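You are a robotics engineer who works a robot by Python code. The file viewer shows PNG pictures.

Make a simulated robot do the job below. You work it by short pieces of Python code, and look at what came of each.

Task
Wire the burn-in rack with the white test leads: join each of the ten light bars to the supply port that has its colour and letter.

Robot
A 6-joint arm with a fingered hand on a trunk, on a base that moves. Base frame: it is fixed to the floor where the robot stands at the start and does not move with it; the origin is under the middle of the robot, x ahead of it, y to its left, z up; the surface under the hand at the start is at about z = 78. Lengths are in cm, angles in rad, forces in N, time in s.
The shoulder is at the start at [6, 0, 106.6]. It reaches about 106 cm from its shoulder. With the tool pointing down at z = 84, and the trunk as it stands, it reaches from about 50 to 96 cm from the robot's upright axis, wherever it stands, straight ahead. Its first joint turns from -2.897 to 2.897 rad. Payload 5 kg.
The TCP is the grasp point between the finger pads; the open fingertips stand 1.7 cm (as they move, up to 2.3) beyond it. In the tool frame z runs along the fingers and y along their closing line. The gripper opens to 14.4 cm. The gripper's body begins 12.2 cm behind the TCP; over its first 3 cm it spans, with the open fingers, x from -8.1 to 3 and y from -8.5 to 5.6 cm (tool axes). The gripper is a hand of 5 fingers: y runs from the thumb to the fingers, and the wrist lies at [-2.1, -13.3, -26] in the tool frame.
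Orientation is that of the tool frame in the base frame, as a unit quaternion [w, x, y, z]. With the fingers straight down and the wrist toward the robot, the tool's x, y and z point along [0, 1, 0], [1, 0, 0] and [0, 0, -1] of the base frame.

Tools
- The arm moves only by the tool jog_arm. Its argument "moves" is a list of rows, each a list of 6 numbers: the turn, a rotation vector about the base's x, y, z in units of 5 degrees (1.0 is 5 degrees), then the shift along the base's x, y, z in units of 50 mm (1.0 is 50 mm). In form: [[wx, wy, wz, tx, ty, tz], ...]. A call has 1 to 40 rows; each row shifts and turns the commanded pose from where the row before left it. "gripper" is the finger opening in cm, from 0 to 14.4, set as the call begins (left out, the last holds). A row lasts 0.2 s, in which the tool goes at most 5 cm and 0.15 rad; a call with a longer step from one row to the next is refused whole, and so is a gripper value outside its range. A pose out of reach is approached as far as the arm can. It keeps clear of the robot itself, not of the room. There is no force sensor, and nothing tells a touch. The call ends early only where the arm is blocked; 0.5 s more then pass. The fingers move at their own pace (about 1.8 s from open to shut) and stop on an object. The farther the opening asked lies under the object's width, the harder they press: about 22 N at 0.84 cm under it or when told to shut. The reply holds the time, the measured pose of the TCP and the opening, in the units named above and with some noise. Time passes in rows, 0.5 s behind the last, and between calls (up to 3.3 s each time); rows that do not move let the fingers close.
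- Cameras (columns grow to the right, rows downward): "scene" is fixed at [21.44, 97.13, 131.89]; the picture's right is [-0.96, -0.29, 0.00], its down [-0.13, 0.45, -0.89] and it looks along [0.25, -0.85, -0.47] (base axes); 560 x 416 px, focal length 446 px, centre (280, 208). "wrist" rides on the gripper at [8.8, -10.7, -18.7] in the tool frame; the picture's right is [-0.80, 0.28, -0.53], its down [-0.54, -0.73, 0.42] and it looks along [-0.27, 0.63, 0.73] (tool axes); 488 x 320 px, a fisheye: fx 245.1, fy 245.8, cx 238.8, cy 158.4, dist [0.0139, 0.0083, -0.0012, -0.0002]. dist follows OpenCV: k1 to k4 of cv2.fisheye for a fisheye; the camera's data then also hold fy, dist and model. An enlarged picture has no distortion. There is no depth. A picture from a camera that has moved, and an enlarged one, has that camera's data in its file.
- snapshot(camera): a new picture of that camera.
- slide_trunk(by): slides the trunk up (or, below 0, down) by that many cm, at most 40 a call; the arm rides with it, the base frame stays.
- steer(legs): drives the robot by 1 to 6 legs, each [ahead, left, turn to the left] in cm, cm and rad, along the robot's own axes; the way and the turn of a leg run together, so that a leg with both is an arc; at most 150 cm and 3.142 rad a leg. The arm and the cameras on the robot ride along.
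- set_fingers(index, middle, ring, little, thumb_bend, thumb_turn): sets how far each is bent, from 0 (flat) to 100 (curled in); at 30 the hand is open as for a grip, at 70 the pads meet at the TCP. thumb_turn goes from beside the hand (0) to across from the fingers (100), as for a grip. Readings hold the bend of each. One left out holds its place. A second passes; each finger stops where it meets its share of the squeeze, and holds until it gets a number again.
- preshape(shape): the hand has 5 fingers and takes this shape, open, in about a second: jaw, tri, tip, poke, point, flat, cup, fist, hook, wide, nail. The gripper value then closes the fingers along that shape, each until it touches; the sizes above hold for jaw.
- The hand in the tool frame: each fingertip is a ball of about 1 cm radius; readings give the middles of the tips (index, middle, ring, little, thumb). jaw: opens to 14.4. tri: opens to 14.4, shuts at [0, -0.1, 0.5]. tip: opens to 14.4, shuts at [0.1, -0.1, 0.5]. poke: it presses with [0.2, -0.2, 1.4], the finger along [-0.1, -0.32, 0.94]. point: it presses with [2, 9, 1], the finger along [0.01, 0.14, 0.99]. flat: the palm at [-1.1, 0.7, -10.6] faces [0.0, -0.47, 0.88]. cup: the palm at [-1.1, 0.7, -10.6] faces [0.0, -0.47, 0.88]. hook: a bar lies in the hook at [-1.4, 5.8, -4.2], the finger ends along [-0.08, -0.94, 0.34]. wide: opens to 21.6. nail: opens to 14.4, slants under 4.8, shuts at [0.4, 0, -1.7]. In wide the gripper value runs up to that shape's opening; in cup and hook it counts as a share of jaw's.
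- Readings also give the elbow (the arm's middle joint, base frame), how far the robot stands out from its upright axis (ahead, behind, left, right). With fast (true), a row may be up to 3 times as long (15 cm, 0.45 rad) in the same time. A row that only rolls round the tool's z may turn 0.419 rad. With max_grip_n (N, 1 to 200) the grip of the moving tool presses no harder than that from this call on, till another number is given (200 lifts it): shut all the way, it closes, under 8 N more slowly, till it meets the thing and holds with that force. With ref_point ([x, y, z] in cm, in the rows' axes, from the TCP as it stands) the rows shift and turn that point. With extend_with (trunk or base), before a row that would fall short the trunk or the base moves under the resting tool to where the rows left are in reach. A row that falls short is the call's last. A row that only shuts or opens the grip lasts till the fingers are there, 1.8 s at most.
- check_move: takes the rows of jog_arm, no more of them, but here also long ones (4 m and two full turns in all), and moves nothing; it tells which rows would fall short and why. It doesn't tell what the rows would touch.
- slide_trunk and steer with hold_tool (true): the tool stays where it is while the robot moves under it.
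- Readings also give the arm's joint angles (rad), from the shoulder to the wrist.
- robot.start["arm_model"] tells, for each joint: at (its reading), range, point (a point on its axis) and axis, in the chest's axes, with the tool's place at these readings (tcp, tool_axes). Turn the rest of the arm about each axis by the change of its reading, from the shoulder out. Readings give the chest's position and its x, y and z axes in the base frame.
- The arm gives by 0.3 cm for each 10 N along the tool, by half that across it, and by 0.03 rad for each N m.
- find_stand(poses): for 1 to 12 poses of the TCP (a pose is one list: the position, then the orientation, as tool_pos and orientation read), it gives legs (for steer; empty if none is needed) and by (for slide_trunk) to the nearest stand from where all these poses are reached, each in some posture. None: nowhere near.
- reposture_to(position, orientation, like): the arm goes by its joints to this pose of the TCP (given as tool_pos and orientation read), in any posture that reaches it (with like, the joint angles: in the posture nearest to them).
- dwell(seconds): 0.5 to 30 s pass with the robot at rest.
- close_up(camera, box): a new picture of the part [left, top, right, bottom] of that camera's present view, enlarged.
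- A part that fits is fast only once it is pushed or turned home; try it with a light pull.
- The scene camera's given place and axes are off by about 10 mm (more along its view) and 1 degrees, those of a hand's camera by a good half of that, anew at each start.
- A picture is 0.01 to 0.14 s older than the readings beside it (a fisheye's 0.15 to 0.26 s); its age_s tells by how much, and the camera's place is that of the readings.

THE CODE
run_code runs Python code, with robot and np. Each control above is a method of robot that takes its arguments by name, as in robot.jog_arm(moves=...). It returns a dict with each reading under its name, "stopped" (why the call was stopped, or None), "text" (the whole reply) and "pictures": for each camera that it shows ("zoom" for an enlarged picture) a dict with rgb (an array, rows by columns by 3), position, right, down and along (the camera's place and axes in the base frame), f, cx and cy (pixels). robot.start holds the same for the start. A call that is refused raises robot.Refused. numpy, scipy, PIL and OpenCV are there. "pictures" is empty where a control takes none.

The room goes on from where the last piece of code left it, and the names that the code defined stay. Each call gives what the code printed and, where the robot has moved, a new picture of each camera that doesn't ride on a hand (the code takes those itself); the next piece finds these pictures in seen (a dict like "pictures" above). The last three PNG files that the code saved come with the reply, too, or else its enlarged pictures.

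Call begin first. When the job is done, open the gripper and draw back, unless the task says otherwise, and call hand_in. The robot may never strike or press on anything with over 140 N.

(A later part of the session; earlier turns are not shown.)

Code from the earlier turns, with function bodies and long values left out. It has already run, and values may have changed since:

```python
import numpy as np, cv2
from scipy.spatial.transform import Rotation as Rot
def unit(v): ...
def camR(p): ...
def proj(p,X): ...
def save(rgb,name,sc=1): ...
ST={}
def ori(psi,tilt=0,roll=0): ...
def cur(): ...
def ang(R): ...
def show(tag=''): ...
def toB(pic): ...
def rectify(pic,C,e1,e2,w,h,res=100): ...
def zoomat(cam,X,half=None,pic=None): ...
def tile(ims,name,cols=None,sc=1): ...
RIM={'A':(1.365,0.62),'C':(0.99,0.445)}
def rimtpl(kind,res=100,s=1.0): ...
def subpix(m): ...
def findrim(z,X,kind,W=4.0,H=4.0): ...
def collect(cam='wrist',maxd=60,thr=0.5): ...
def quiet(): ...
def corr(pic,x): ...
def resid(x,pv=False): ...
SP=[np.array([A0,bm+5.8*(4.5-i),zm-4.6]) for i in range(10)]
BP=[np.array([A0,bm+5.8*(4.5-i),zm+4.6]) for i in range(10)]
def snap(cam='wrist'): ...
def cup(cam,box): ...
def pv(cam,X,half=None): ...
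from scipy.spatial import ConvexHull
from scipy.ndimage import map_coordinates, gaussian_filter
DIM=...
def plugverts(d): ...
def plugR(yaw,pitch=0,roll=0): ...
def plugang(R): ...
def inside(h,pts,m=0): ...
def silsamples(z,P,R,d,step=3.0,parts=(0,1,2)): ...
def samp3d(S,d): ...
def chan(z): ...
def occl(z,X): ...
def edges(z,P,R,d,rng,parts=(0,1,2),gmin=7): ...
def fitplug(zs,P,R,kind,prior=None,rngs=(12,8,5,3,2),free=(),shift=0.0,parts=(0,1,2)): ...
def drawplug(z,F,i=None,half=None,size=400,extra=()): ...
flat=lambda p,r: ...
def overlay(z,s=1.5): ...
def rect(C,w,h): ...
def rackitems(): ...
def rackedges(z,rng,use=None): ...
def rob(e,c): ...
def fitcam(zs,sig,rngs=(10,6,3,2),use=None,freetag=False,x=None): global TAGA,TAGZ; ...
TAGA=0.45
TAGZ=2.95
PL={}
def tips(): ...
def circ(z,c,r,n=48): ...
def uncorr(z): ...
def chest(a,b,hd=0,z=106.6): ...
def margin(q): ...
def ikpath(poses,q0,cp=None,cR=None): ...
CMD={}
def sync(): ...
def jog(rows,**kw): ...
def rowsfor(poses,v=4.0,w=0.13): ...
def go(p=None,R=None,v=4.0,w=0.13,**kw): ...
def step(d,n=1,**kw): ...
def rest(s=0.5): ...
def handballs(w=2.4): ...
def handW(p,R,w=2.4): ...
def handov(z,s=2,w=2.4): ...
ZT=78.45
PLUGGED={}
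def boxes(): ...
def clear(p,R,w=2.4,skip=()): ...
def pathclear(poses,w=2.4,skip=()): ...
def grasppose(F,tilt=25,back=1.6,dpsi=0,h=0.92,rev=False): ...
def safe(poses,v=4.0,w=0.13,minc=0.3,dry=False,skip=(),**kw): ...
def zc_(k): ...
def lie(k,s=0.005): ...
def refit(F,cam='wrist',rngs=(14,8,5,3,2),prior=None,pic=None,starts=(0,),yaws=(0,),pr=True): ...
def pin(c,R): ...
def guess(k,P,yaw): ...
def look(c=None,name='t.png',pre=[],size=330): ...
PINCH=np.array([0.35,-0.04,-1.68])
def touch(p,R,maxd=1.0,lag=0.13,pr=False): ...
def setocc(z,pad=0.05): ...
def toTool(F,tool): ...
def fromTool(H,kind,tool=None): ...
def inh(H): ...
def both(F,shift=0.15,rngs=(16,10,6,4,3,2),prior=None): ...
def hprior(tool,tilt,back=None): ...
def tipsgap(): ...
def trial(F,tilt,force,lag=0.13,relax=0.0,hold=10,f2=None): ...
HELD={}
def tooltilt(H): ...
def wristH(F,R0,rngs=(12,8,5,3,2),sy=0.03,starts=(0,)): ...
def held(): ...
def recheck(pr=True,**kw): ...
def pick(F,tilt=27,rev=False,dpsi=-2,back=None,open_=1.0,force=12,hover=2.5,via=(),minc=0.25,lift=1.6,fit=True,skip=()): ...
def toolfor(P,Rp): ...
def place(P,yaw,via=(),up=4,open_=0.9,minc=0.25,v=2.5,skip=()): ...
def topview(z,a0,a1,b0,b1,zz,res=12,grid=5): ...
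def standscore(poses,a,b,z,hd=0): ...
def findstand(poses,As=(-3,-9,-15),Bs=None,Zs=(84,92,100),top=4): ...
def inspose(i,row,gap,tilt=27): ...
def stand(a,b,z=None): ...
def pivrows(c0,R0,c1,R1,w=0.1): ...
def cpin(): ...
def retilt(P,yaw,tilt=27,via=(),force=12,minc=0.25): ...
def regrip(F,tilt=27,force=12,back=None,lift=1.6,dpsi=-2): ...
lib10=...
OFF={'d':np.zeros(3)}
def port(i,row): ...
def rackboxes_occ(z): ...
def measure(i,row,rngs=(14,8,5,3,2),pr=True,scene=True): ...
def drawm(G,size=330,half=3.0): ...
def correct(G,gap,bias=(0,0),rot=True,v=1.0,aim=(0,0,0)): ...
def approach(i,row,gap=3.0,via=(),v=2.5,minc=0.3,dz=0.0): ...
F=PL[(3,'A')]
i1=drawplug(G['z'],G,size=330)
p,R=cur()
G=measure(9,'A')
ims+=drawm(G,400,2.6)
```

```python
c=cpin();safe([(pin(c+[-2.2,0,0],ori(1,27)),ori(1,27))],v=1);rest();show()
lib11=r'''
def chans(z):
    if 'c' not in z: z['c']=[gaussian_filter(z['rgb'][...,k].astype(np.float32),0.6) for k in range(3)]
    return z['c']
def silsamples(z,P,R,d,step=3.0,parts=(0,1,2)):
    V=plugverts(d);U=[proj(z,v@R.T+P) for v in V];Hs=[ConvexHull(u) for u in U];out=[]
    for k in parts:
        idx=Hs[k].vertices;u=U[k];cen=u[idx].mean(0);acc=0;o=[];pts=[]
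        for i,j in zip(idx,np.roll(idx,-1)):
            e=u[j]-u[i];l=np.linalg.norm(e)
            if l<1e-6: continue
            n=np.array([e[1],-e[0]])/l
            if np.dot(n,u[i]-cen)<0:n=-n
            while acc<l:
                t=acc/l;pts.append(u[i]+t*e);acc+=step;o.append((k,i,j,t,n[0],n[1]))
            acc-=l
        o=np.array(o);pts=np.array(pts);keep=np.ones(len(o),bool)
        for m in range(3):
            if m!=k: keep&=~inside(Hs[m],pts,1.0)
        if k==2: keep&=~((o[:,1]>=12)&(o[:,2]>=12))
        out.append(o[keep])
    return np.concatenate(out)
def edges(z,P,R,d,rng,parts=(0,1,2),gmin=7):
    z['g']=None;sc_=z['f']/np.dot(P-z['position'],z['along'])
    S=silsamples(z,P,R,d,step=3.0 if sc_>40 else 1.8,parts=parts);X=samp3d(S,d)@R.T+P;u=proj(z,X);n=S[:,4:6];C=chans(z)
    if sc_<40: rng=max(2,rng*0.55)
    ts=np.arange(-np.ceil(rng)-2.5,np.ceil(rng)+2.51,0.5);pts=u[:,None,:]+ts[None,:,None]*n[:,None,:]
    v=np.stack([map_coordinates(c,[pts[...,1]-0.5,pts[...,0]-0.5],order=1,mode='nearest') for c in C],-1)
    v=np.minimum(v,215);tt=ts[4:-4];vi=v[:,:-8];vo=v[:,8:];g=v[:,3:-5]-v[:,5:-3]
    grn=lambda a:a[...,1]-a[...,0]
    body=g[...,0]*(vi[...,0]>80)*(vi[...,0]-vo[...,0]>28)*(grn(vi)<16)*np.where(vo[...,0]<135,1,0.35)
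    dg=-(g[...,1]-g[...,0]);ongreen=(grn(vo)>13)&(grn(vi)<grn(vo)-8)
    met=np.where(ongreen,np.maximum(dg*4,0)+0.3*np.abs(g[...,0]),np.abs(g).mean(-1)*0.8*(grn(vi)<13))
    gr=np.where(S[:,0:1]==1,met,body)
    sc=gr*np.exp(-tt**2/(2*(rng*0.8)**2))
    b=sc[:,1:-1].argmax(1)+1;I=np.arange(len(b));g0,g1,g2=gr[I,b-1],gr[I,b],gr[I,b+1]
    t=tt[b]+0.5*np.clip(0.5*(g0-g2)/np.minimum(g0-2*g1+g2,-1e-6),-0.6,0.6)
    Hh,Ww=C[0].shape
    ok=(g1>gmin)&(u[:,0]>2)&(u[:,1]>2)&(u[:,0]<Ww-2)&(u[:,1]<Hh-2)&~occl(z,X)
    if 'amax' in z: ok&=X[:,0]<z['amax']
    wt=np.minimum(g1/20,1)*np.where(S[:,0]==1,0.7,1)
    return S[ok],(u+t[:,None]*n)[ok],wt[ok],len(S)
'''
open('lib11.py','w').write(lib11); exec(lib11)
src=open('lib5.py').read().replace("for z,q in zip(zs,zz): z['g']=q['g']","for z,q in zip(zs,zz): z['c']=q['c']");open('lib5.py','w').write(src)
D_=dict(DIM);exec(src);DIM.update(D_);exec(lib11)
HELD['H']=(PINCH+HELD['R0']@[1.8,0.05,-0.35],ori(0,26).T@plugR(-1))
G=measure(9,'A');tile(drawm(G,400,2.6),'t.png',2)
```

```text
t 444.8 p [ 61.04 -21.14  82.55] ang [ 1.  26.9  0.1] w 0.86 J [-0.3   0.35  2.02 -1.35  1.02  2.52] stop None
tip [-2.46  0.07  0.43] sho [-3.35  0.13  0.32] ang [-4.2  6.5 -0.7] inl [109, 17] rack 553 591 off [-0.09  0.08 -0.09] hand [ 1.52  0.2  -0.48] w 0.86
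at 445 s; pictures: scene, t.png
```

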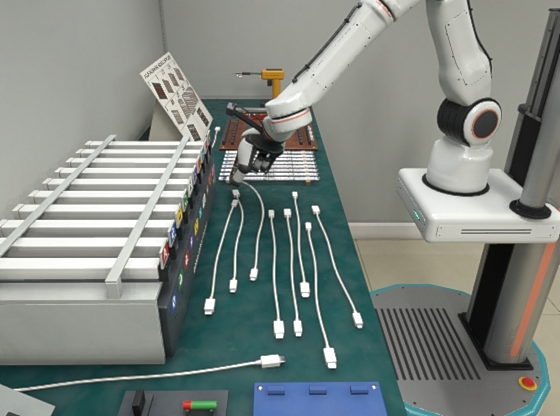

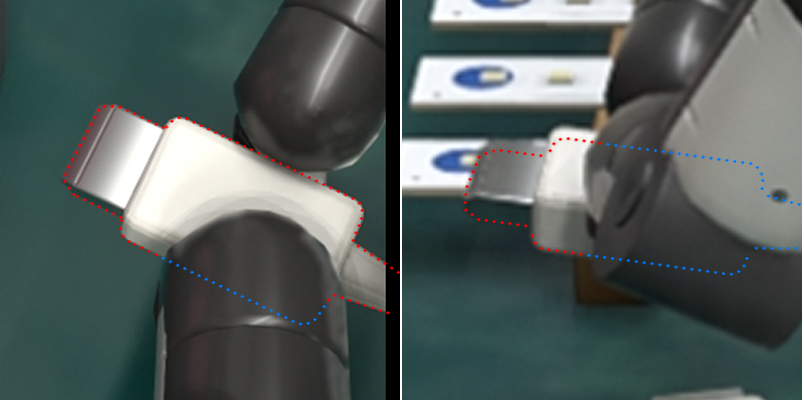

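```python
src=open('lib10.py').read()
src=src.replace("return np.r_[e[0]/2,e[1]/6,e[2]/10,(d[1]+0.02)/0.06]","""o=np.r_[e[0]/6,e[1]/8,e[2]/8,(d[1]+0.02)/0.12]
        if keep: o=np.r_[o,(P-P0)*keep/0.06,Rot.from_matrix(R0.T@Rp).as_rotvec(degrees=True)*keep/1.0]
        return o""").replace("pr=True,scene=True):","pr=True,scene=True,keep=0,multi=False):")
src=src.replace("    G=fitplug(zs,P0,R0,k,prior=prior,rngs=rngs,shift=0.015,parts=(0,2) if deep else (0,1,2));G['zs']=zs\n","""    for z in zs: z['amax']=X[0]-0.06
    G=None;dr=unit(P0-zr['position'])
    for s_,ro in ([(0,0),(-0.3,0),(0.3,0),(0,-7),(0,7)] if multi else [(0,0)]):
        g=fitplug(zs,P0+dr*s_,R0@plugR(0,0,ro),k,prior=prior,rngs=rngs,shift=0.015);g['score']=g['inl'][0]+2*sum(g['inl'][1:])
        if G is None or g['score']>G['score']: G=g
    G['zs']=zs
""").replace("OFF={'d':np.zeros(3)}","OFF=globals().get('OFF',{'d':np.zeros(3)})")
open('lib10.py','w').write(src);exec(src)
R=ori(25,27);safe([(pin((56.3,-16,83.3),R),R)],v=1.5);rest();show()
G=measure(9,'A',multi=True);print(inh(HELD['H']));tile(drawm(G,450,2.6),'t.png',2)
```

```text
t 447.5 p [ 56.75 -15.76  81.68] ang [25.3 26.9  0.3] w 0.84 J [-0.32  0.19  2.29 -1.57  0.69  2.62] stop None
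tip [-6.83  6.38 -0.43] sho [-7.67  6.06 -0.51] ang [21.4  5.1 -9.9] inl [133, 68] rack 482 519 off [-0.22  0.24 -0.15] hand [ 1.75  0.07 -0.37] w 0.84
(array([ 1.75,  0.07, -0.37]), array([ -4.3, -22. , -12.2]))
at 447 s; pictures: scene, t.png
```

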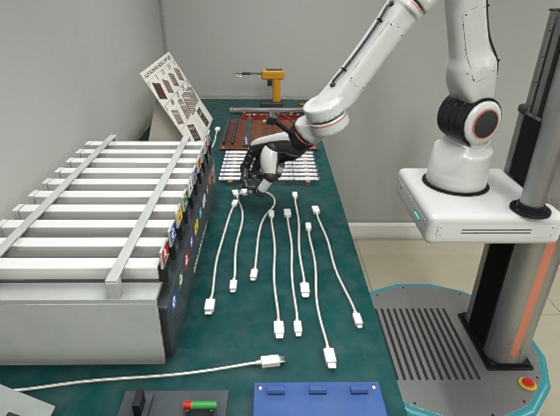

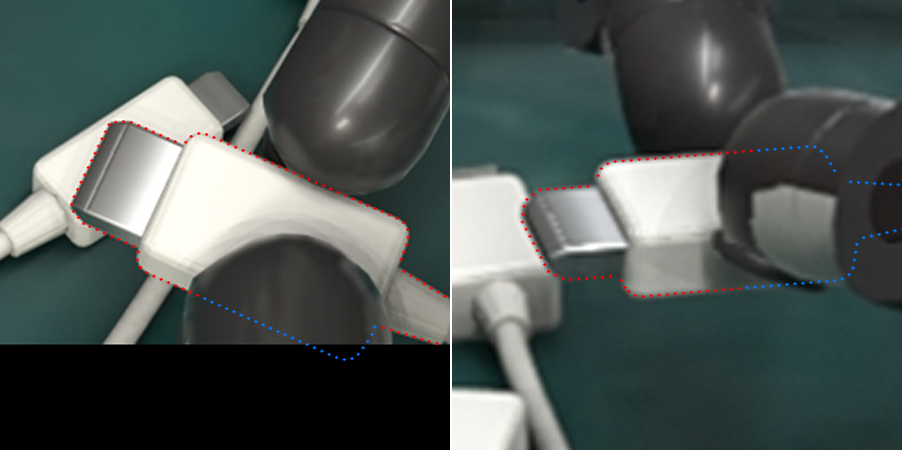

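```python
HELD['R0']=HELD['H'][1].copy()
approach(9,'A',2.5,v=1.5);show()
G=measure(9,'A',keep=1,rngs=(8,5,3,2));ims=drawm(G,400,2.8)
correct(G,0.5,rot=False);rest();G=measure(9,'A',keep=1,rngs=(6,4,3,2));ims+=drawm(G,400,2.6)
tile(ims,'t.png',2)
```

```text
t 449.6 p [ 60.86 -21.09  82.33] ang [ 4.4 22.5 10.4] w 0.84 J [-0.19  0.3   2.01 -1.05  0.84  2.24] stop None
tip [-2.41  0.02  0.15] sho [-3.31  0.01  0.16] ang [ 0.5 -0.4 -0.4] inl [42, 18] rack 637 686 off [-0.22  0.09  0.07] hand [ 1.78  0.2  -0.42] w 0.84
tip [-0.5  -0.08 -0.1 ] sho [-1.4  -0.08 -0.11] ang [-0.   0.7 -0.8] inl [29, 42] rack 587 644 off [-0.2   0.05  0.05] hand [ 1.87  0.26 -0.5 ] w 0.84
at 451 s; pictures: scene, t.png
```

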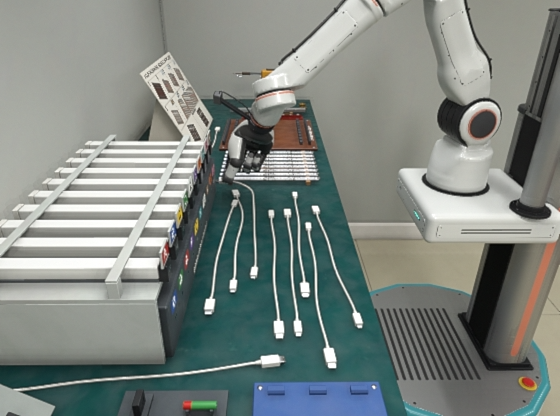

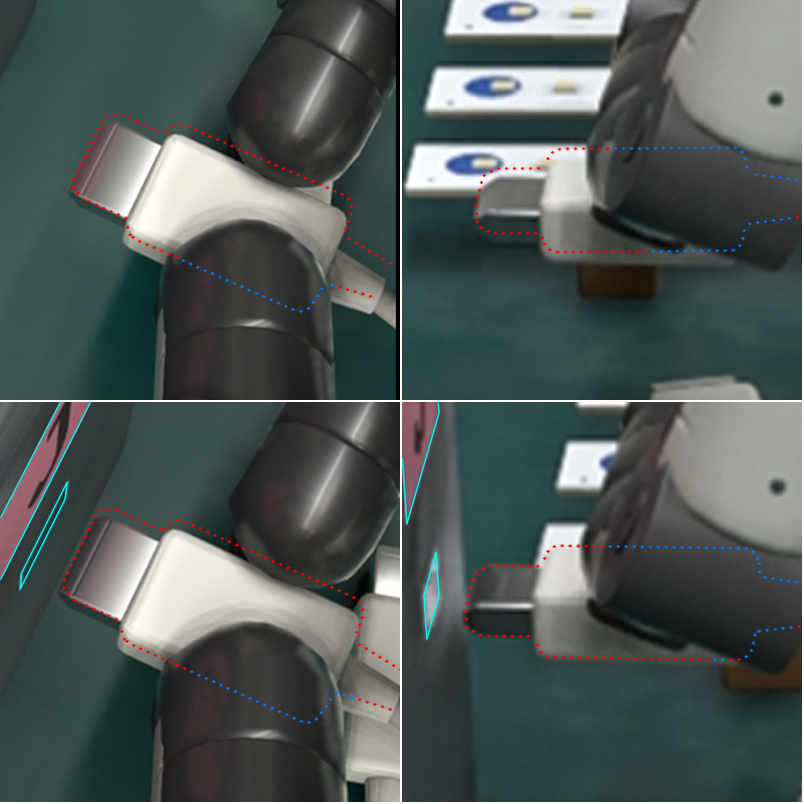

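```python
G=measure(9,'A',multi=True,rngs=(18,12,8,5,3,2));print(inh(HELD['H']),ST['r']['fingertips'][0],ST['r']['fingertips'][4]);tile(drawm(G,450,2.6),'t.png',2)
```

```text
tip [-0.5   0.06 -0.02] sho [-1.4   0.07 -0.05] ang [-0.7  1.8  0.7] inl [105, 42] rack 588 639 off [-0.2   0.04  0.04] hand [ 1.85  0.43 -0.47] w 0.84
(array([ 1.85,  0.43, -0.47]), array([ -4.8, -20.5, -11.5])) [0.46, 1.42, -1.61] [0.52, -1.75, -1.81]
at 451 s; pictures: t.png
```

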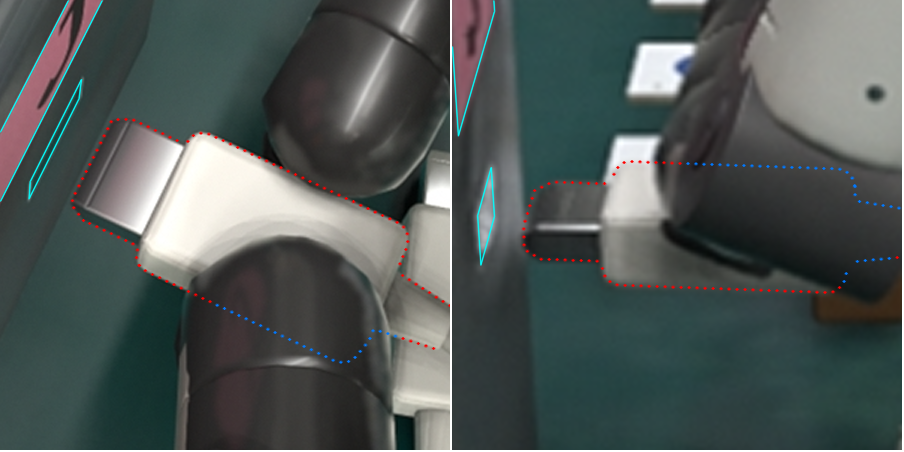

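```python
z=G['zs'][0];p,R=z['tool'];w=snap();print(R.T@(w['position']-p),R.T@w['along'])
def lagv(): return (cur()[0]-CMD['p'])
l0=lagv();step([0.35,-0.05,0.0],2);print('lag',(lagv()-l0).round(2))
for j in range(2):
    step([0.3,0,0],2);print('lag',(lagv()-l0).round(2),ST['r']['grip_width'])
rest();G=measure(9,'A',rngs=(14,8,5,3,2));tile(drawm(G,400,2.6),'t.png',2)
```

```text
[  9.083 -11.175 -19.045] [-0.276  0.618  0.736]
lag [-0.07  0.11  0.06]
lag [-0.08  0.17  0.04] 0.84
lag [-0.07  0.09  0.13] 0.84
tip [ 0.19  0.03 -0.03] sho [-0.71  0.07 -0.03] ang [-2.4  0.  -0.4] inl [102, 31] rack 495 568 off [-0.25  0.13  0.11] hand [ 1.68  0.39 -0.59] w 0.84
at 454 s; pictures: scene, t.png
```

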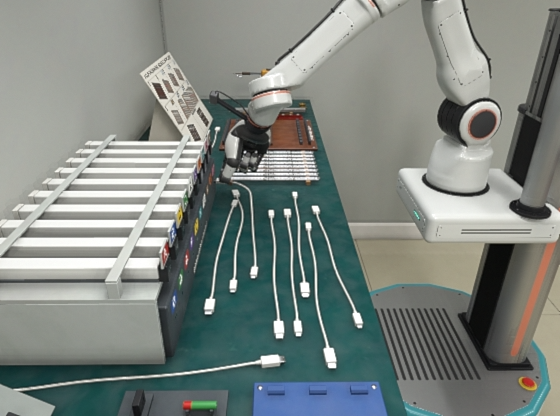

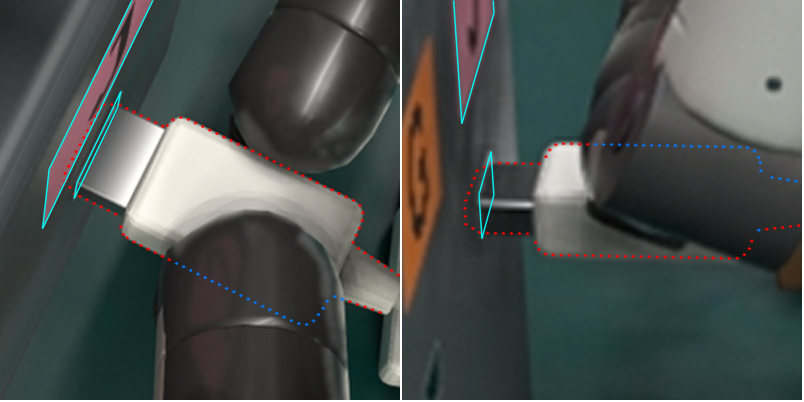

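```python
for j in range(3):
    step([0.25,0,0],2);print('lag',(lagv()-l0).round(2),ST['r']['fingertips'][0],ST['r']['fingertips'][4],ang(cur()[1]).round(1))
    G=measure(9,'A',rngs=(14,8,5,3,2))
    if G['sho'][0]>-0.08: break
tile(drawm(G,400,2.6),'t.png',2)
```

```text
lag [-0.18  0.1  -0.02] [0.33, 1.23, -1.58] [0.31, -1.83, -1.65] [ 4.1 22.8 10.4]
tip [ 0.27  0.01 -0.  ] sho [-0.63  0.03 -0.06] ang [-1.2  3.6  2.5] inl [100, 31] rack 438 491 off [-0.15  0.06 -0.13] hand [ 1.54  0.33 -0.34] w 0.82
lag [-0.19  0.16 -0.04] [0.33, 1.23, -1.58] [0.31, -1.83, -1.65] [ 4.  22.8 10.5]
tip [0.28 0.04 0.02] sho [-0.61  0.06 -0.11] ang [-1.2  8.1  3.1] inl [91, 32] rack 391 404 off [-0.3   0.11 -0.05] hand [ 1.42  0.22 -0.55] w 0.82
lag [-0.08  0.09 -0.01] [0.33, 1.23, -1.58] [0.31, -1.83, -1.65] [ 4.1 22.8 10.4]
tip [ 0.35 -0.04 -0.03] sho [-0.54  0.01 -0.1 ] ang [-3.2  4.4  5. ] inl [96, 37] rack 316 352 off [-0.16  0.2   0.14] hand [ 1.    0.16 -0.64] w 0.81
at 457 s; pictures: scene, t.png
```

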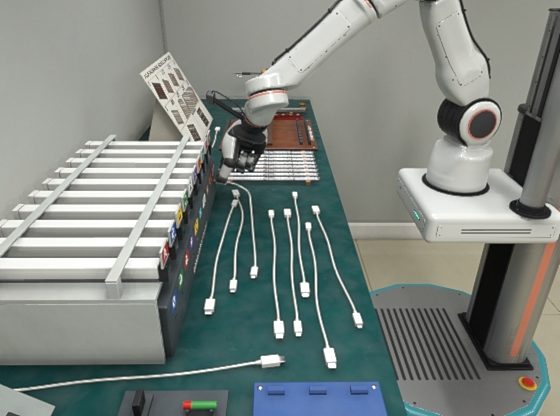

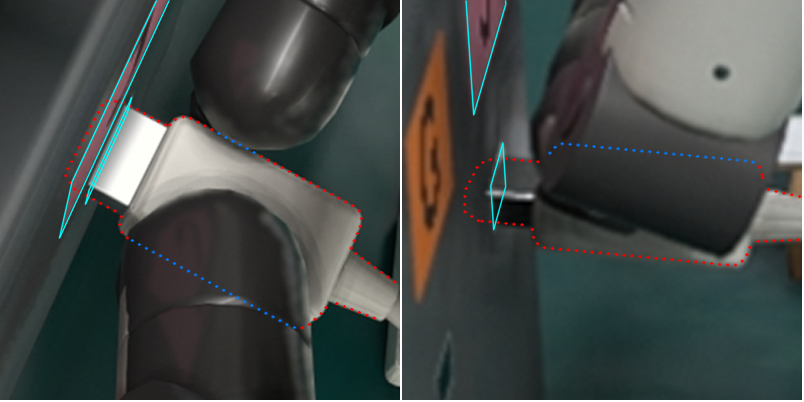

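```python
step([-0.08,0,0.08])
jog([[0]*6],gripper=2.0)
i1=look(SP[9]+[-1.5,0,0],name=None);show()
tile(i1,'t.png')
```

```text
t 458.5 p [ 64.34 -21.03  82.22] ang [ 4.2 22.8 10.3] w 2.06 J [-0.18  0.38  1.9  -1.04  0.86  2.2 ] stop None
at 459 s; pictures: scene, t.png
```

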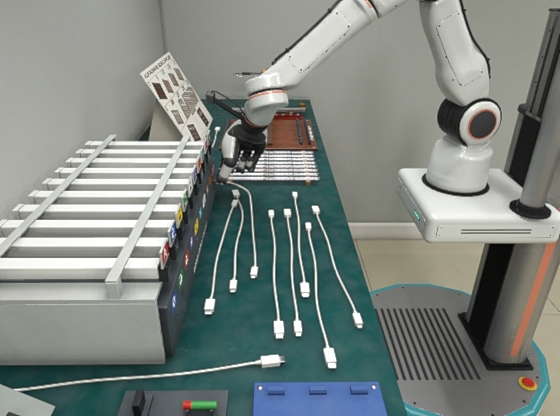

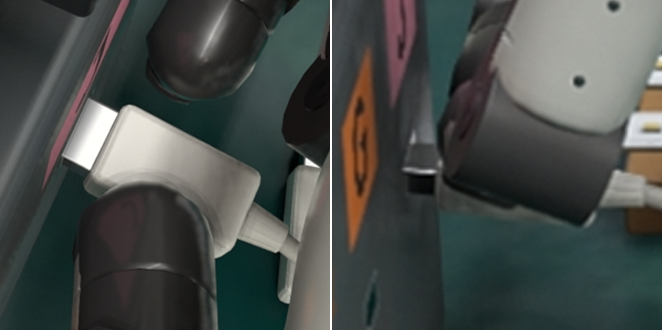

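```python
def seatfit(i,row,depth=-0.3,pr=True,rngs=(18,12,8,5,3,2),starts=(0,)):
    """pose of a plug that sits in its port, from both cameras"""
    X=port(i,row);k=row;w=snap('wrist');zw=setocc(zoomat('wrist',X+[-1.3,0,0]-OFF['d'],pic=w,half=44));ex=[zw]
    for Y in ([X+[0,5.8 if i>0 else 0,2.5],BP[i]+[0,2,1]] if row=='A' else [X+[0,5.8 if i>0 else 1,2.5],SP[i]+[0,0,2.5]]):
        e=zoomat('wrist',Y-OFF['d'],pic=w,half=50)
        if e is not None: ex.append(setocc(e))
    x,raw,E=fitcam(ex,np.array([.4,.4,.4,.004,.004,.004]),rngs=(16,10,6,3,2),x=np.r_[camR(zw).T@OFF['d'],0,0,0],use=lambda n,j:not(n=='rim'+row and j>=i))
    zr=corr(zw,x);Rd=camR(zr)@camR(zw).T;T=lambda P:zr['position']+Rd@(P-zw['position']);zr['occ']=[(T(c),r) for c,r in zw['occ']]
    s=zoomat('scene',X+[-1.3,0,0]);s['occ']=zr['occ'];zs=[zr,s]
    for z in zs: z['amax']=X[0]-0.06
    def prior(P,Rp):
        q=P+Rp[:,0]*(X[0]-P[0]);return np.r_[(q-X)[1:]/0.04,plugang(Rp)/[4,4,2]]
    G=None
    for s_ in starts:
        g=fitplug(zs,X+[depth+s_,0,0],np.eye(3),k,prior=prior,rngs=rngs,shift=0.03)
        if G is None or sum(g['inl'])>sum(G['inl']): G=g
    G.update(zs=zs,i=i,row=row,sho=G['P']-X,ang=plugang(G['R']),tip=G['P']+G['R']@[DIM[k][4],0,0]-X)
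    p,R=zw['tool'];G['pin']=G['R'].T@(G['P']-T(p+R@PINCH));G['off']=T(X)-X
    if pr: print('seat: sho',G['sho'].round(2),'ang',G['ang'].round(1),'inl',G['inl'],'rack',int((np.abs(raw)<1).sum()),'off',G['off'].round(2),'hand',G['pin'].round(2),'w',ST['r']['grip_width'])
    return G
jog([[0]*6],gripper=2.4);R=ori(-2,27,-2)
c=SP[9]+[-0.55-1.8,0,-0.5]-OFF['d'];go(pin(c,R),R,v=0.5);rest()
G=seatfit(9,'A',-0.55);ims=drawm(G,330,2.6)
jog([[0]*6]*2,gripper=0,max_grip_n=22);rest();G=seatfit(9,'A',-0.55);print(ST['r']['fingertips'][0],ST['r']['fingertips'][4])
l0=lagv()
for j in range(4):
    step([0.25,0,0],2);print('lag',(lagv()-l0).round(2),ST['r']['fingertips'][0],ST['r']['fingertips'][4],ang(cur()[1]).round(1))
    G=seatfit(9,'A',G['sho'][0]+0.1)
    if G['sho'][0]>-0.06: break
tile(ims+drawm(G,330,2.6),'t.png',4,0.9)
```

```text
seat: sho [-0.53  0.06 -0.06] ang [-2.4  5.4  1. ] inl [137, 38] rack 498 off [-0.12  0.05  0.03] hand [1.77 0.2  0.41] w 2.33
seat: sho [-0.55  0.04 -0.03] ang [-1.6  3.3  1.3] inl [113, 38] rack 493 off [-0.13  0.06  0.05] hand [1.74 0.17 0.48] w 0.96
[0.45, 1.21, -1.59] [0.3, -1.73, -1.88]
lag [-0.26 -0.16  0.06] [0.45, 1.21, -1.59] [0.17, -1.87, -1.86] [-1.8 26.7 -2. ]
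seat: sho [-0.54  0.03 -0.04] ang [-0.5  4.   1.2] inl [106, 38] rack 485 off [-0.11  0.1   0.04] hand [1.74 0.23 0.4 ] w 0.96
lag [-0.27 -0.19  0.03] [0.45, 1.21, -1.59] [0.17, -1.87, -1.86] [-1.9 26.8 -2. ]
seat: sho [-0.51  0.03 -0.04] ang [-0.2  4.3  0.5] inl [101, 31] rack 477 off [-0.07  0.05  0.05] hand [1.49 0.3  0.43] w 0.96
lag [-0.54 -0.14 -0.01] [0.45, 1.21, -1.59] [0.04, -1.84, -1.92] [-1.9 26.8 -2. ]
seat: sho [-0.49  0.07 -0.12] ang [ 8.  11.8  1.4] inl [72, 22] rack 250 off [-0.28 -0.3  -0.95] hand [2.06 0.42 1.03] w 0.98
lag [-0.44 -0.16 -0.01] [0.45, 1.21, -1.59] [0.02, -1.7, -1.86] [-1.9 26.9 -1.9]
seat: sho [-0.18  0.01 -0.03] ang [2.3 4.1 0.4] inl [98, 21] rack 447 off [-0.09  0.01  0.18] hand [1.53 0.23 0.36] w 0.98
at 465 s; pictures: scene, t.png
```

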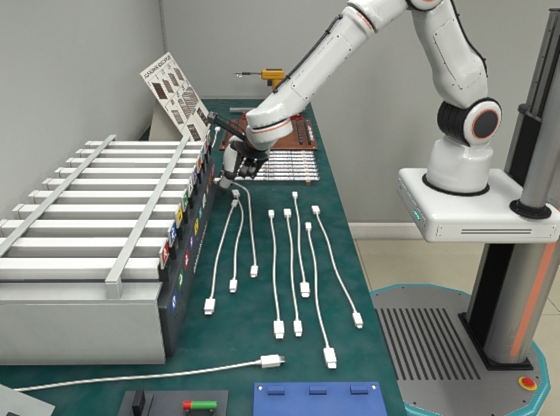

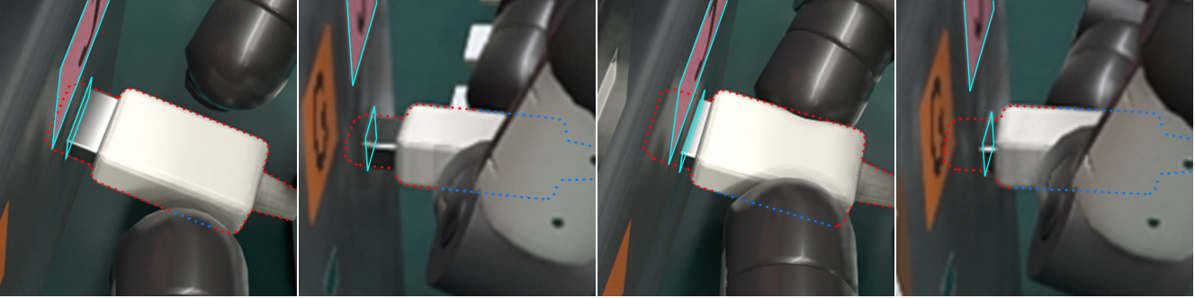

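```python
for j in range(3):
    step([0.2,0,0.06 if j<2 else 0],2);rest();print('lag',(lagv()-l0).round(2),ST['r']['fingertips'][0],ST['r']['fingertips'][4],ang(cur()[1]).round(1))
    G=seatfit(9,'A',min(G['sho'][0]+0.05,0))
    if G['sho'][0]>-0.03: break
tile(drawm(G,400,2.2),'t.png')
```

```text
lag [-0.43 -0.06  0.06] [0.45, 1.21, -1.59] [0.02, -1.7, -1.86] [-2.  26.9 -1.9]
seat: sho [-0.    0.02 -0.  ] ang [1.1 3.4 0.1] inl [92, 16] rack 426 off [-0.15  0.11  0.09] hand [1.54 0.08 0.37] w 0.94
at 466 s; pictures: scene, t.png
```

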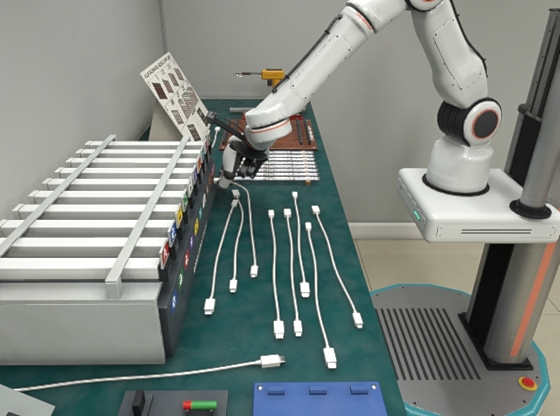

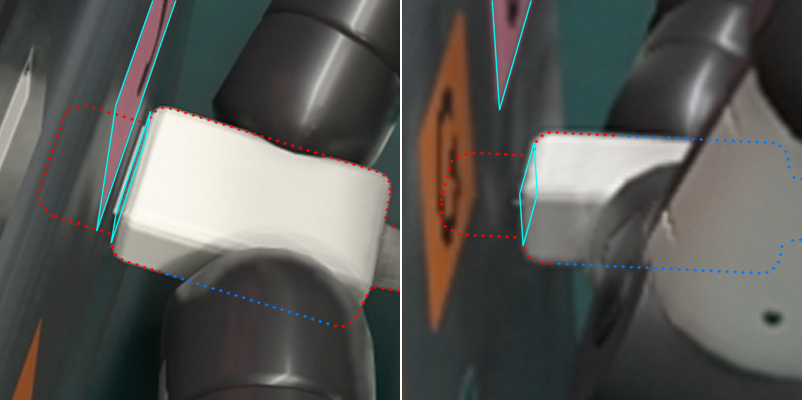

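```python
step([0.2,0,0.03],2);rest();print('lag',(lagv()-l0).round(2));G=seatfit(9,'A',0);ims=drawm(G,330,1.8)
def unload():
    l=lagv();go(CMD['p']+l*0.9,CMD['R'],v=0.3)
def release(k,back=4.0):
    unload();jog([[0]*6]*2,gripper=DIM[k][1]+0.8);step([-0.4,0,1.3],2);step([-back,0,2.5],2);HELD.clear();rest()
release('A');PLUGGED[('A',9)]='L3'
G=seatfit(9,'A',0);ims+=drawm(G,330,1.8);tile(ims,'t.png',4,0.9)
```

```text
lag [-0.6  -0.07  0.07]
seat: sho [ 0.02  0.02 -0.  ] ang [ 1.   2.4 -0. ] inl [92, 14] rack 435 off [-0.15  0.12  0.11] hand [1.52 0.07 0.33] w 0.99
seat: sho [0.03 0.03 0.  ] ang [0.1 1.3 1.5] inl [130, 80] rack 584 off [-0.22 -0.06  0.  ] hand [ 5.8   0.27 -3.4 ] w 2.48
at 472 s; pictures: scene, t.png
```

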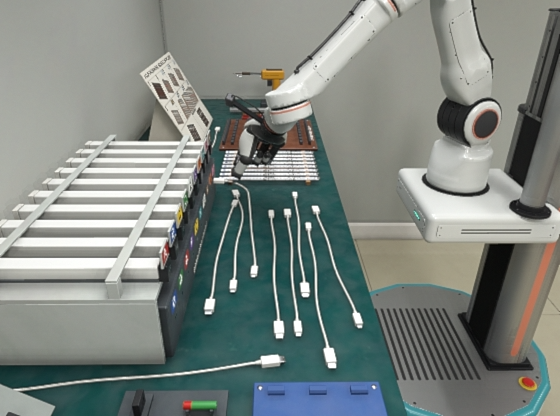

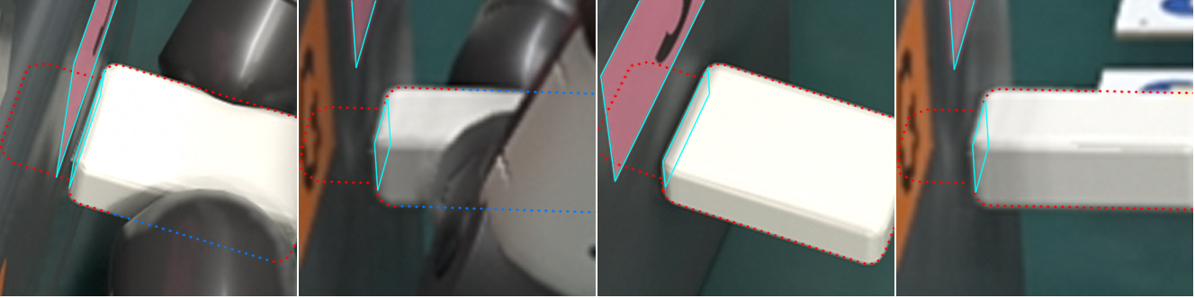

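```python
def scenetop(a0=30,a1=68,b0=-32,b1=42,res=13,zz=78.7):
    out=None
    for box in([150,165,330,255],[150,225,370,335],[150,290,420,416]):
        z=cup('scene',box);im=rectify(z,[(a0+a1)/2,(b0+b1)/2,zz],[0,-1,0],[-1,0,0],b1-b0,a1-a0,res)
        z2=dict(z);z2['rgb']=np.full_like(z['rgb'],255);m=rectify(z2,[(a0+a1)/2,(b0+b1)/2,zz],[0,-1,0],[-1,0,0],b1-b0,a1-a0,res)[...,0]>250
        if out is None: out=im.copy();M=m
        else: out[m&~M]=im[m&~M];M=M|m
    return grid(out,a0,a1,b0,b1,res)
def grid(im,a0,a1,b0,b1,res,g=5):
    for a_ in range(int(np.ceil(a0/g))*g,int(a1)+1,g):
        y=int((a1-a_)*res);cv2.putText(im,str(a_),(2,y+4),0,0.4,(255,255,0),1,cv2.LINE_AA)
        for b_ in range(int(np.ceil(b0/g))*g,int(b1)+1,g): cv2.circle(im,(int((b1-b_)*res),y),1,(255,255,0),-1)
    for b_ in range(int(np.ceil(b0/g))*g,int(b1)+1,g): cv2.putText(im,str(b_),(int((b1-b_)*res)-8,im.shape[0]-4),0,0.4,(255,255,0),1,cv2.LINE_AA)
    return im
def wristtop(a0=30,a1=68,b0=-32,b1=42,res=13,zz=78.7,cs=None):
    w=snap();out=None;C=[(a0+a1)/2,(b0+b1)/2,zz]
    base=rectify(w,C,[0,-1,0],[-1,0,0],b1-b0,a1-a0,res).copy()
    for b_ in np.arange(b0+9,b1,17):
      for a_ in(a0+10,a1-10):
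        z=zoomat('wrist',[a_,b_,zz],half=60,pic=w)
        if z is None: continue
        im=rectify(z,C,[0,-1,0],[-1,0,0],b1-b0,a1-a0,res);z2=dict(z);z2['rgb']=np.full_like(z['rgb'],255)
        m=(rectify(z2,C,[0,-1,0],[-1,0,0],b1-b0,a1-a0,res)[...,0]>250)&(im.sum(2)>0);base[m]=im[m]
    return grid(base,a0,a1,b0,b1,res)
def overview(b=-14,name='top.png',**kw):
    R=ori(75,0);c=np.array([60,b,104.])
    safe([(pin(cpin()*[1,1,0]+[0,0,max(cpin()[2],99)],CMD['R']),None),(pin(c,R),R)]);rest()
    save(wristtop(**kw),name)
overview(-22)
```

```text
at 476 s; pictures: scene, top.png
```

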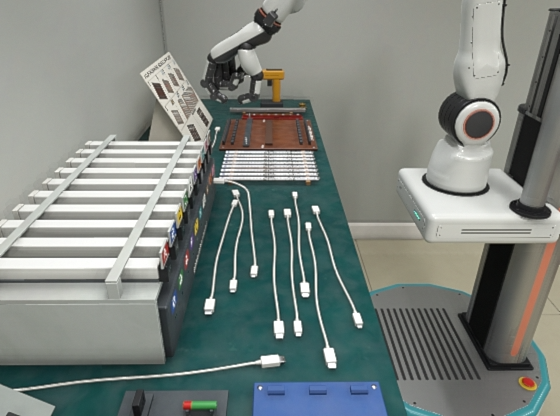

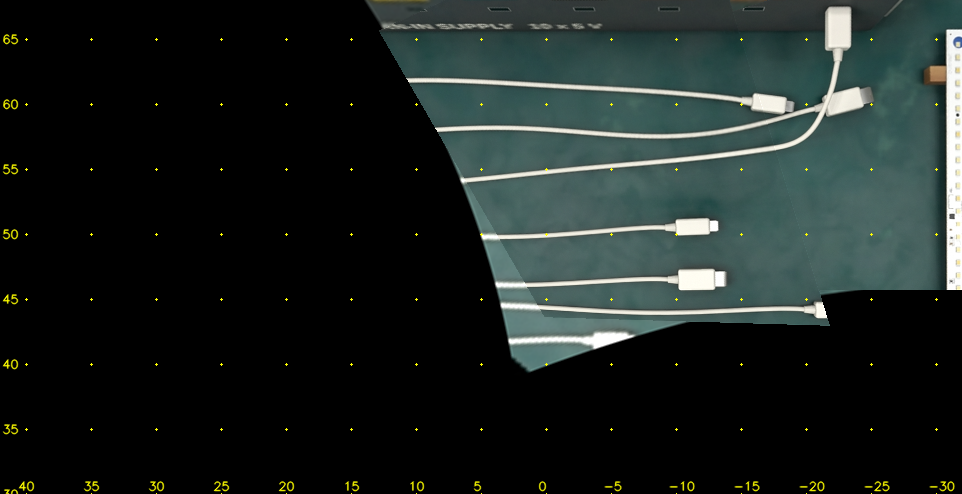

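```python
def nudge(p0,p1,psi=0,tilt=12,h0=0.95,h1=None,up=5,minc=0.25,via=()):
    R=ori(psi,tilt);h1=h1 or h0;a=np.r_[p0,ZT+h0];b=np.r_[p1,ZT+h1];d=unit(b-a)*[1,1,0]
    safe(list(via)+[(pin(a+[0,0,4],R),R)],gripper=0.3,max_grip_n=5,minc=minc);safe([(pin(a,R),R)],v=1.0,minc=minc);l=lagv()
    safe([(pin(b,R),R)],v=0.4,minc=minc);print('nudge lag',l.round(2),lagv().round(2))
    safe([(pin(b-d*0.5+[0,0,0.2],R),R),(pin(b-d*0.5+[0,0,up],R),R)],v=2,minc=minc)
nudge((48.8,-11.6),(53.0,-11.8),via=[(pin((50,-14,92),ori(0,12)),ori(0,12))])
nudge((44.7,-10.9),(46.3,-10.9),h0=1.25,h1=1.0)
safe([(pin((45,-22,92),ori(0,12)),ori(0,12))])
save(scenetop(),'top.png')
```

```text
nudge lag [-0.13  0.04  0.17] [-0.05  0.13  0.05]
nudge lag [-0.12 -0.    0.14] [-0.03  0.14 -0.01]
at 491 s; pictures: scene, top.png
```

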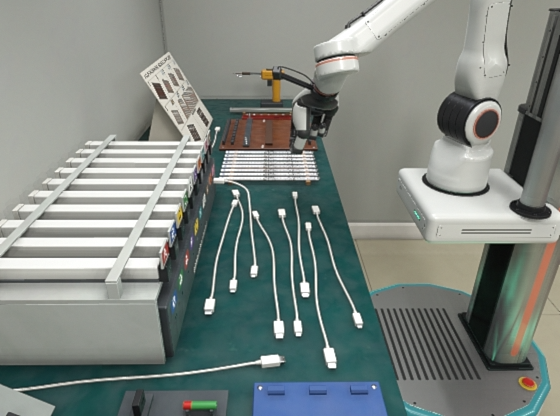

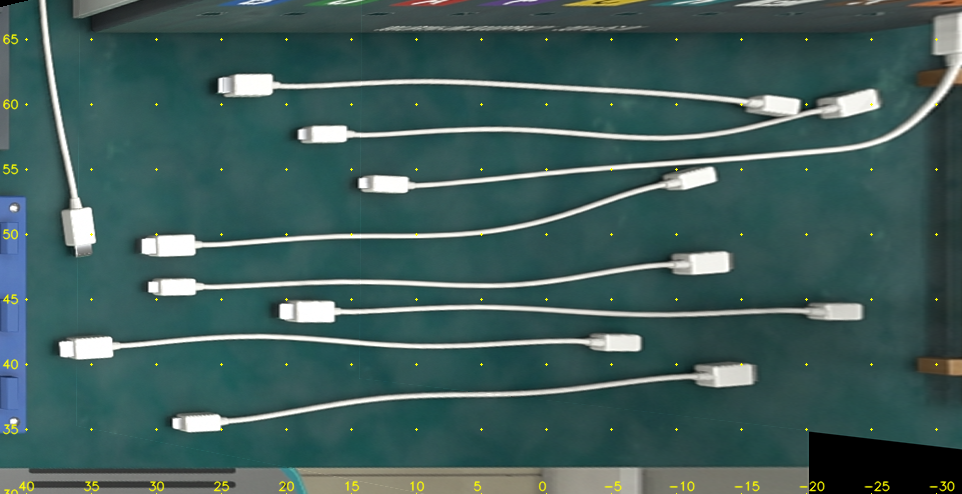

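```python
nudge((52.4,-11.2),(54.4,-11.2),via=[(pin((50,-14,88),ori(0,12)),ori(0,12))])
F=refit(guess('A',(47.8,-13.2),-87),'scene',starts=(-0.5,0,0.5));F['P']=F['P']+[0.25,0,0]
for d in(0,5,10): p,R=grasppose(F,26,back=1.55,h=0.75,dpsi=d);print(d,clear(p,R),safe([(pin((47,-12,86),ori(-45,20)),ori(-45,20)),(p+[0,0,2.5],R),(p,R)],dry=True))
p,R=grasppose(F,26,back=1.55,h=0.75,dpsi=3)
findstand([inspose(8,'A',0),(pin((47,-12,86),ori(-45,20)),ori(-45,20)),(p+[0,0,2.5],R),(p,R)],Zs=(92,100));quiet()
```

```text
nudge lag [-0.08  0.01 -0.  ] [ 0.14 -0.21 -0.09]
A scene [ 47.89 -12.79  78.95] [-86.  -0.  -0.] inl [86] [91] [0.53]
0 (1.28, 'table') ((1.28, 'table'), 0.04, np.float64(1.45))
5 (1.28, 'table') ((1.28, 'table'), 0.07, np.float64(1.45))
10 (1.28, 'table') ((1.28, 'table'), 0.1, np.float64(1.45))
  stand -15 23.0 100 [0.57 0.66 0.63]
  stand -9 23.0 92 [0.56 0.64 0.64]
  stand -15 23.0 92 [0.56 0.63 0.74]
  stand -15 11.0 92 [0.56 0.59 0.84]
at 497 s; pictures: scene, q.png
```

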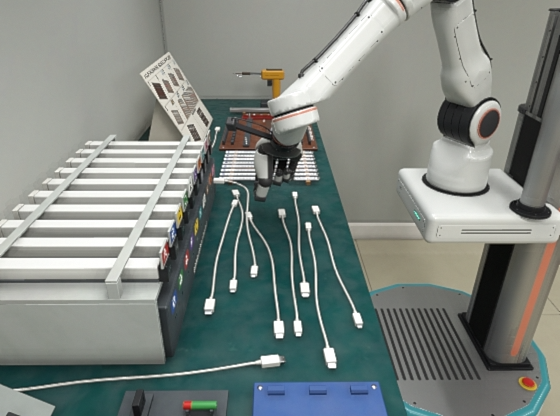

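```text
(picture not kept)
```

```python
safe([(pin((47,-12,88),ori(-30,20)),ori(-30,20))]);stand(-12,-4,92)
G=pick(F,tilt=26,dpsi=0)
R=ori(15,26);safe([(pin((48,-13,83),CMD['R']),None),(pin((54,-16,84),R),R)],v=2,w=0.1);rest()
G=measure(8,'A',multi=True);print(inh(HELD['H']));tile(drawm(G,400,2.6),'t.png',2)
```

```text
chest [-12.1  -4.1  92. ]
 t 504.9 p [ 47.23 -12.19  86.48] ang [-29.6  20.2  -0.1] w 0.31 J [-0.17  0.26  1.78 -1.21  1.66  2.12] stop None
A wrist [ 48.24 -12.58  78.95] [-85.8  -0.   -0. ] inl [127] [218] [0.45]
touch lag [0.07, 0.15, 0.19] pinch h 0.7
in hand [ 1.6   0.02 -0.25] [  3.  -26.2   1. ] inl [128] w 1.11
tip [-9.22  0.02  0.23] sho [-10.09  -0.19   0.23] ang [13.7  0.5 -2. ] inl [92, 67] rack 504 544 off [-0.16 -0.02  0.17] hand [ 1.81  0.25 -0.4 ] w 0.9
(array([ 1.81,  0.25, -0.4 ]), array([ -1.3, -25.7,  -2.8]))
at 521 s; pictures: scene, t.png
```

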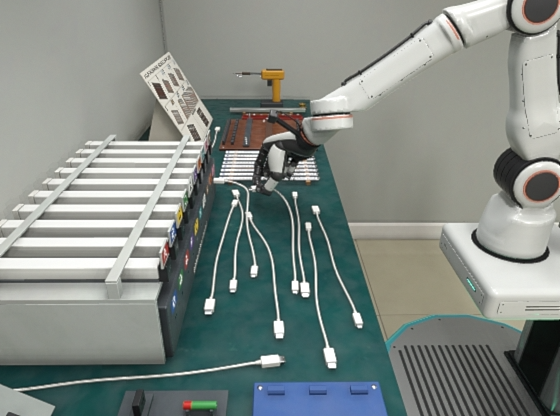

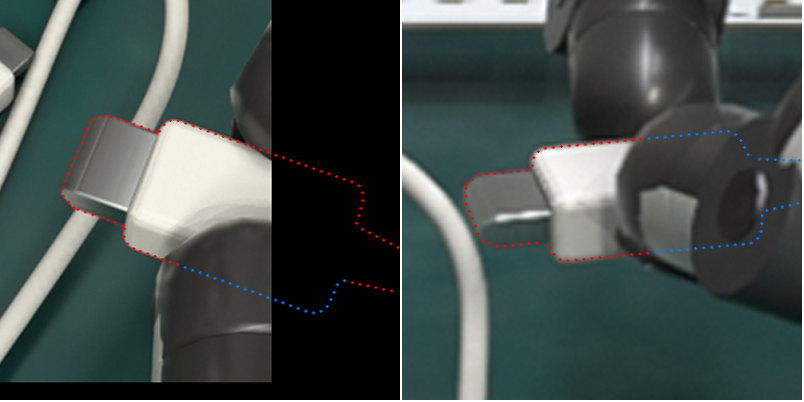

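```python
src=open('lib10.py').read()
src=src.replace("(F['P']+F['R']@[-0.6,0,0])*0.65+0.35*(X-OFF['d']),pic=w,half=44","F['P']+F['R']@[-0.8,0,0],pic=w,half=44")
open('lib10.py','w').write(src);exec(src)
lib12=r'''
def lineup(i,row,gap0=2.2,via=(),minc=0.3,first=True):
    if first: HELD['R0']=HELD['H'][1].copy();approach(i,row,gap0,via=via,v=1.5,minc=minc)
    G=measure(i,row,keep=0.3,rngs=(16,10,6,4,2))
    for j in range(4):
        if j and abs(G['tip'][1])<0.07 and abs(G['tip'][2])<0.07 and G['tip'][0]>-0.65: break
        correct(G,0.4,rot=(j==0 and np.abs(G['ang']).max()>2.5));rest();G=measure(i,row,keep=0.3,rngs=(14,8,5,3,2))
    return G
def feed(G,depth=0.42):
    i,row=G['i'],G['row'];l0=lagv();d=-G['tip'][0]
    step([d,-G['tip'][1]*0.7,-G['tip'][2]*0.7],2);step([depth,0,0],3);rest();print('lag',(lagv()-l0).round(2))
    return measure(i,row,keep=0.3,rngs=(14,8,5,3,2))
'''
open('lib12.py','w').write(lib12);exec(lib12)
G=lineup(8,'A',minc=0.1);ims=drawm(G,300,2.4)
if max(abs(G['tip'][1]),abs(G['tip'][2]))<0.12 and G['inl'][0]>70 and G['inl'][1]>20:
    G=feed(G);ims+=drawm(G,300,2.4)
tile(ims,'t.png',4)
```

```text
tip [-2.42  0.01 -0.23] sho [-3.32 -0.01 -0.23] ang [1.5 0.1 0. ] inl [115, 56] rack 502 529 off [-0.09  0.03 -0.04] hand [ 1.69  0.13 -0.22] w 0.92
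tip [-0.35  0.03  0.08] sho [-1.25 -0.03  0.02] ang [4.2 3.8 0.9] inl [91, 25] rack 469 501 off [-0.18 -0.1  -0.13] hand [ 1.71  0.12 -0.23] w 0.93
tip [-0.38 -0.04 -0.01] sho [-1.27 -0.11 -0.08] ang [4.7 4.6 0.3] inl [91, 26] rack 477 504 off [-0.07 -0.09 -0.26] hand [ 1.56  0.15 -0.13] w 0.93
lag [-0.18 -0.04  0.02]
tip [ 0.19 -0.04  0.05] sho [-0.7  -0.13 -0.02] ang [5.6 4.5 1.6] inl [83, 17] rack 421 445 off [-0.09 -0.17 -0.29] hand [ 1.55  0.2  -0.06] w 0.98
at 527 s; pictures: scene, t.png
```

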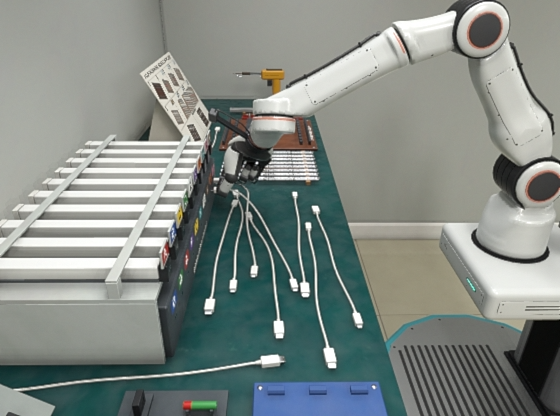

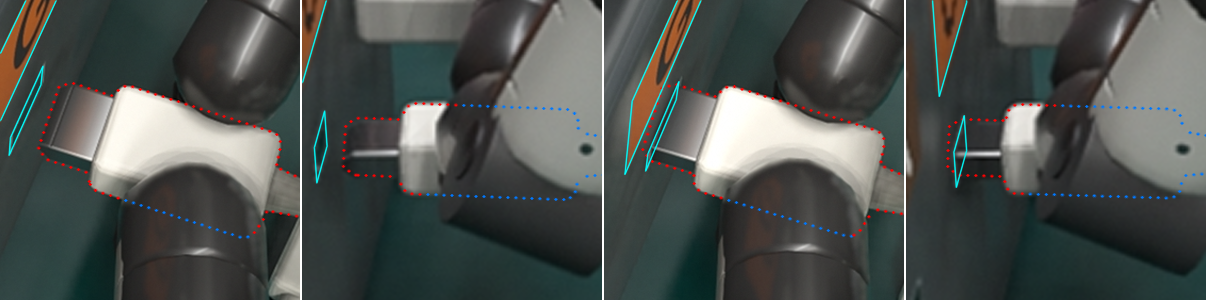

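```python
lib13=r'''
def deeper(G,want=0.3,n=4,s=0.2):
    i,row=G['i'],G['row'];l0=lagv()
    for j in range(n):
        if G['tip'][0]>=want or inh(HELD['H'])[0][0]<1.15: break
        step([s,0,0.02],2);rest();G=measure(i,row,keep=0.3,rngs=(14,8,5,3,2))
    return G
def regrab(i,row,sho,tilt=27,psi=-2,roll=-2,back=None,force=22):
    k=row;back=back or (1.8 if k=='A' else 1.7)
    unload();jog([[0]*6],gripper=DIM[k][1]+0.7);R=ori(psi,tilt,roll);HELD.clear()
    c=port(i,row)+[sho-back,0,-0.42]-OFF['d'];go(pin(c,R),R,v=0.5);rest()
    G=seatfit(i,row,sho,starts=(0,0.2,-0.2))
    if G['inl'][0]<60 or G['tip'][0]<0.1 or abs(G['ang'][1])>14: return G,False
    e=G['pin']-[back,0.1,0.4]
    if np.abs(e).max()>0.12: step(G['R']@e)
    jog([[0]*6]*2,gripper=0,max_grip_n=force);rest();return G,True
def home(G,n=9):
    i,row=G['i'],G['row'];l0=lagv();last=G['sho'][0];hit=0
    for j in range(n):
        up=0.05 if G['ang'][1]>2.5 and j<3 else 0
        step([0.25 if last<-0.04 else 0.15,0,up],2);rest();lg=lagv()-l0;G=seatfit(i,row,min(last+0.1,0.0),pr=False,starts=(0,0.25) if last<-0.2 else (0,))
        print('  push lag',lg.round(2),'sho',G['sho'][0].round(2),'ang',G['ang'].round(0),'inl',G['inl'],'hand',G['pin'].round(2),'w',ST['r']['grip_width'])
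        last=G['sho'][0];hit=hit+1 if last>-0.04 else 0
        if hit>=2 or lg[0]<-0.85 or G['pin'][0]<0.95: break
    return G
def finish(G,name):
    i,row=G['i'],G['row'];release(row);PLUGGED[(row,i)]=name
    return seatfit(i,row,0,starts=(0,-0.3))
'''
open('lib13.py','w').write(lib13);exec(lib13)
G=deeper(G);ims=drawm(G,300,2.4)
if G['tip'][0]>0.24:
    G,ok=regrab(8,'A',G['sho'][0])
    if ok: G=home(G)
    ims+=drawm(G,300,2.4)
tile(ims,'t.png',4)
```

```text
tip [ 0.32 -0.    0.1 ] sho [-0.57 -0.12  0.03] ang [7.5 4.7 2.2] inl [78, 15] rack 439 468 off [-0.15 -0.1  -0.29] hand [ 1.49  0.05 -0.07] w 0.94
seat: sho [-0.54 -0.06 -0.05] ang [1.7 4.1 0.9] inl [146, 37] rack 427 off [-0.17 -0.14 -0.18] hand [ 2.02 -0.07  0.17] w 2.45
  push lag [-0.06 -0.11 -0.1 ] sho -0.55 ang [4. 3. 0.] inl [105, 31] hand [1.62 0.17 0.6 ] w 1.12
  push lag [-0.31 -0.03 -0.09] sho -0.42 ang [4. 1. 1.] inl [103, 29] hand [1.63 0.18 0.58] w 1.13
  push lag [-0.16 -0.04 -0.21] sho -0.2 ang [4. 2. 2.] inl [91, 25] hand [1.49 0.24 0.69] w 1.14
  push lag [-0.33 -0.18 -0.25] sho 0.02 ang [3. 0. 2.] inl [85, 23] hand [1.67 0.35 0.8 ] w 1.14
  push lag [-0.4  -0.01 -0.22] sho 0.07 ang [7. 1. 2.] inl [13, 23] hand [ 1.61 -0.43  0.89] w 1.16
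at 541 s; pictures: scene, t.png
```

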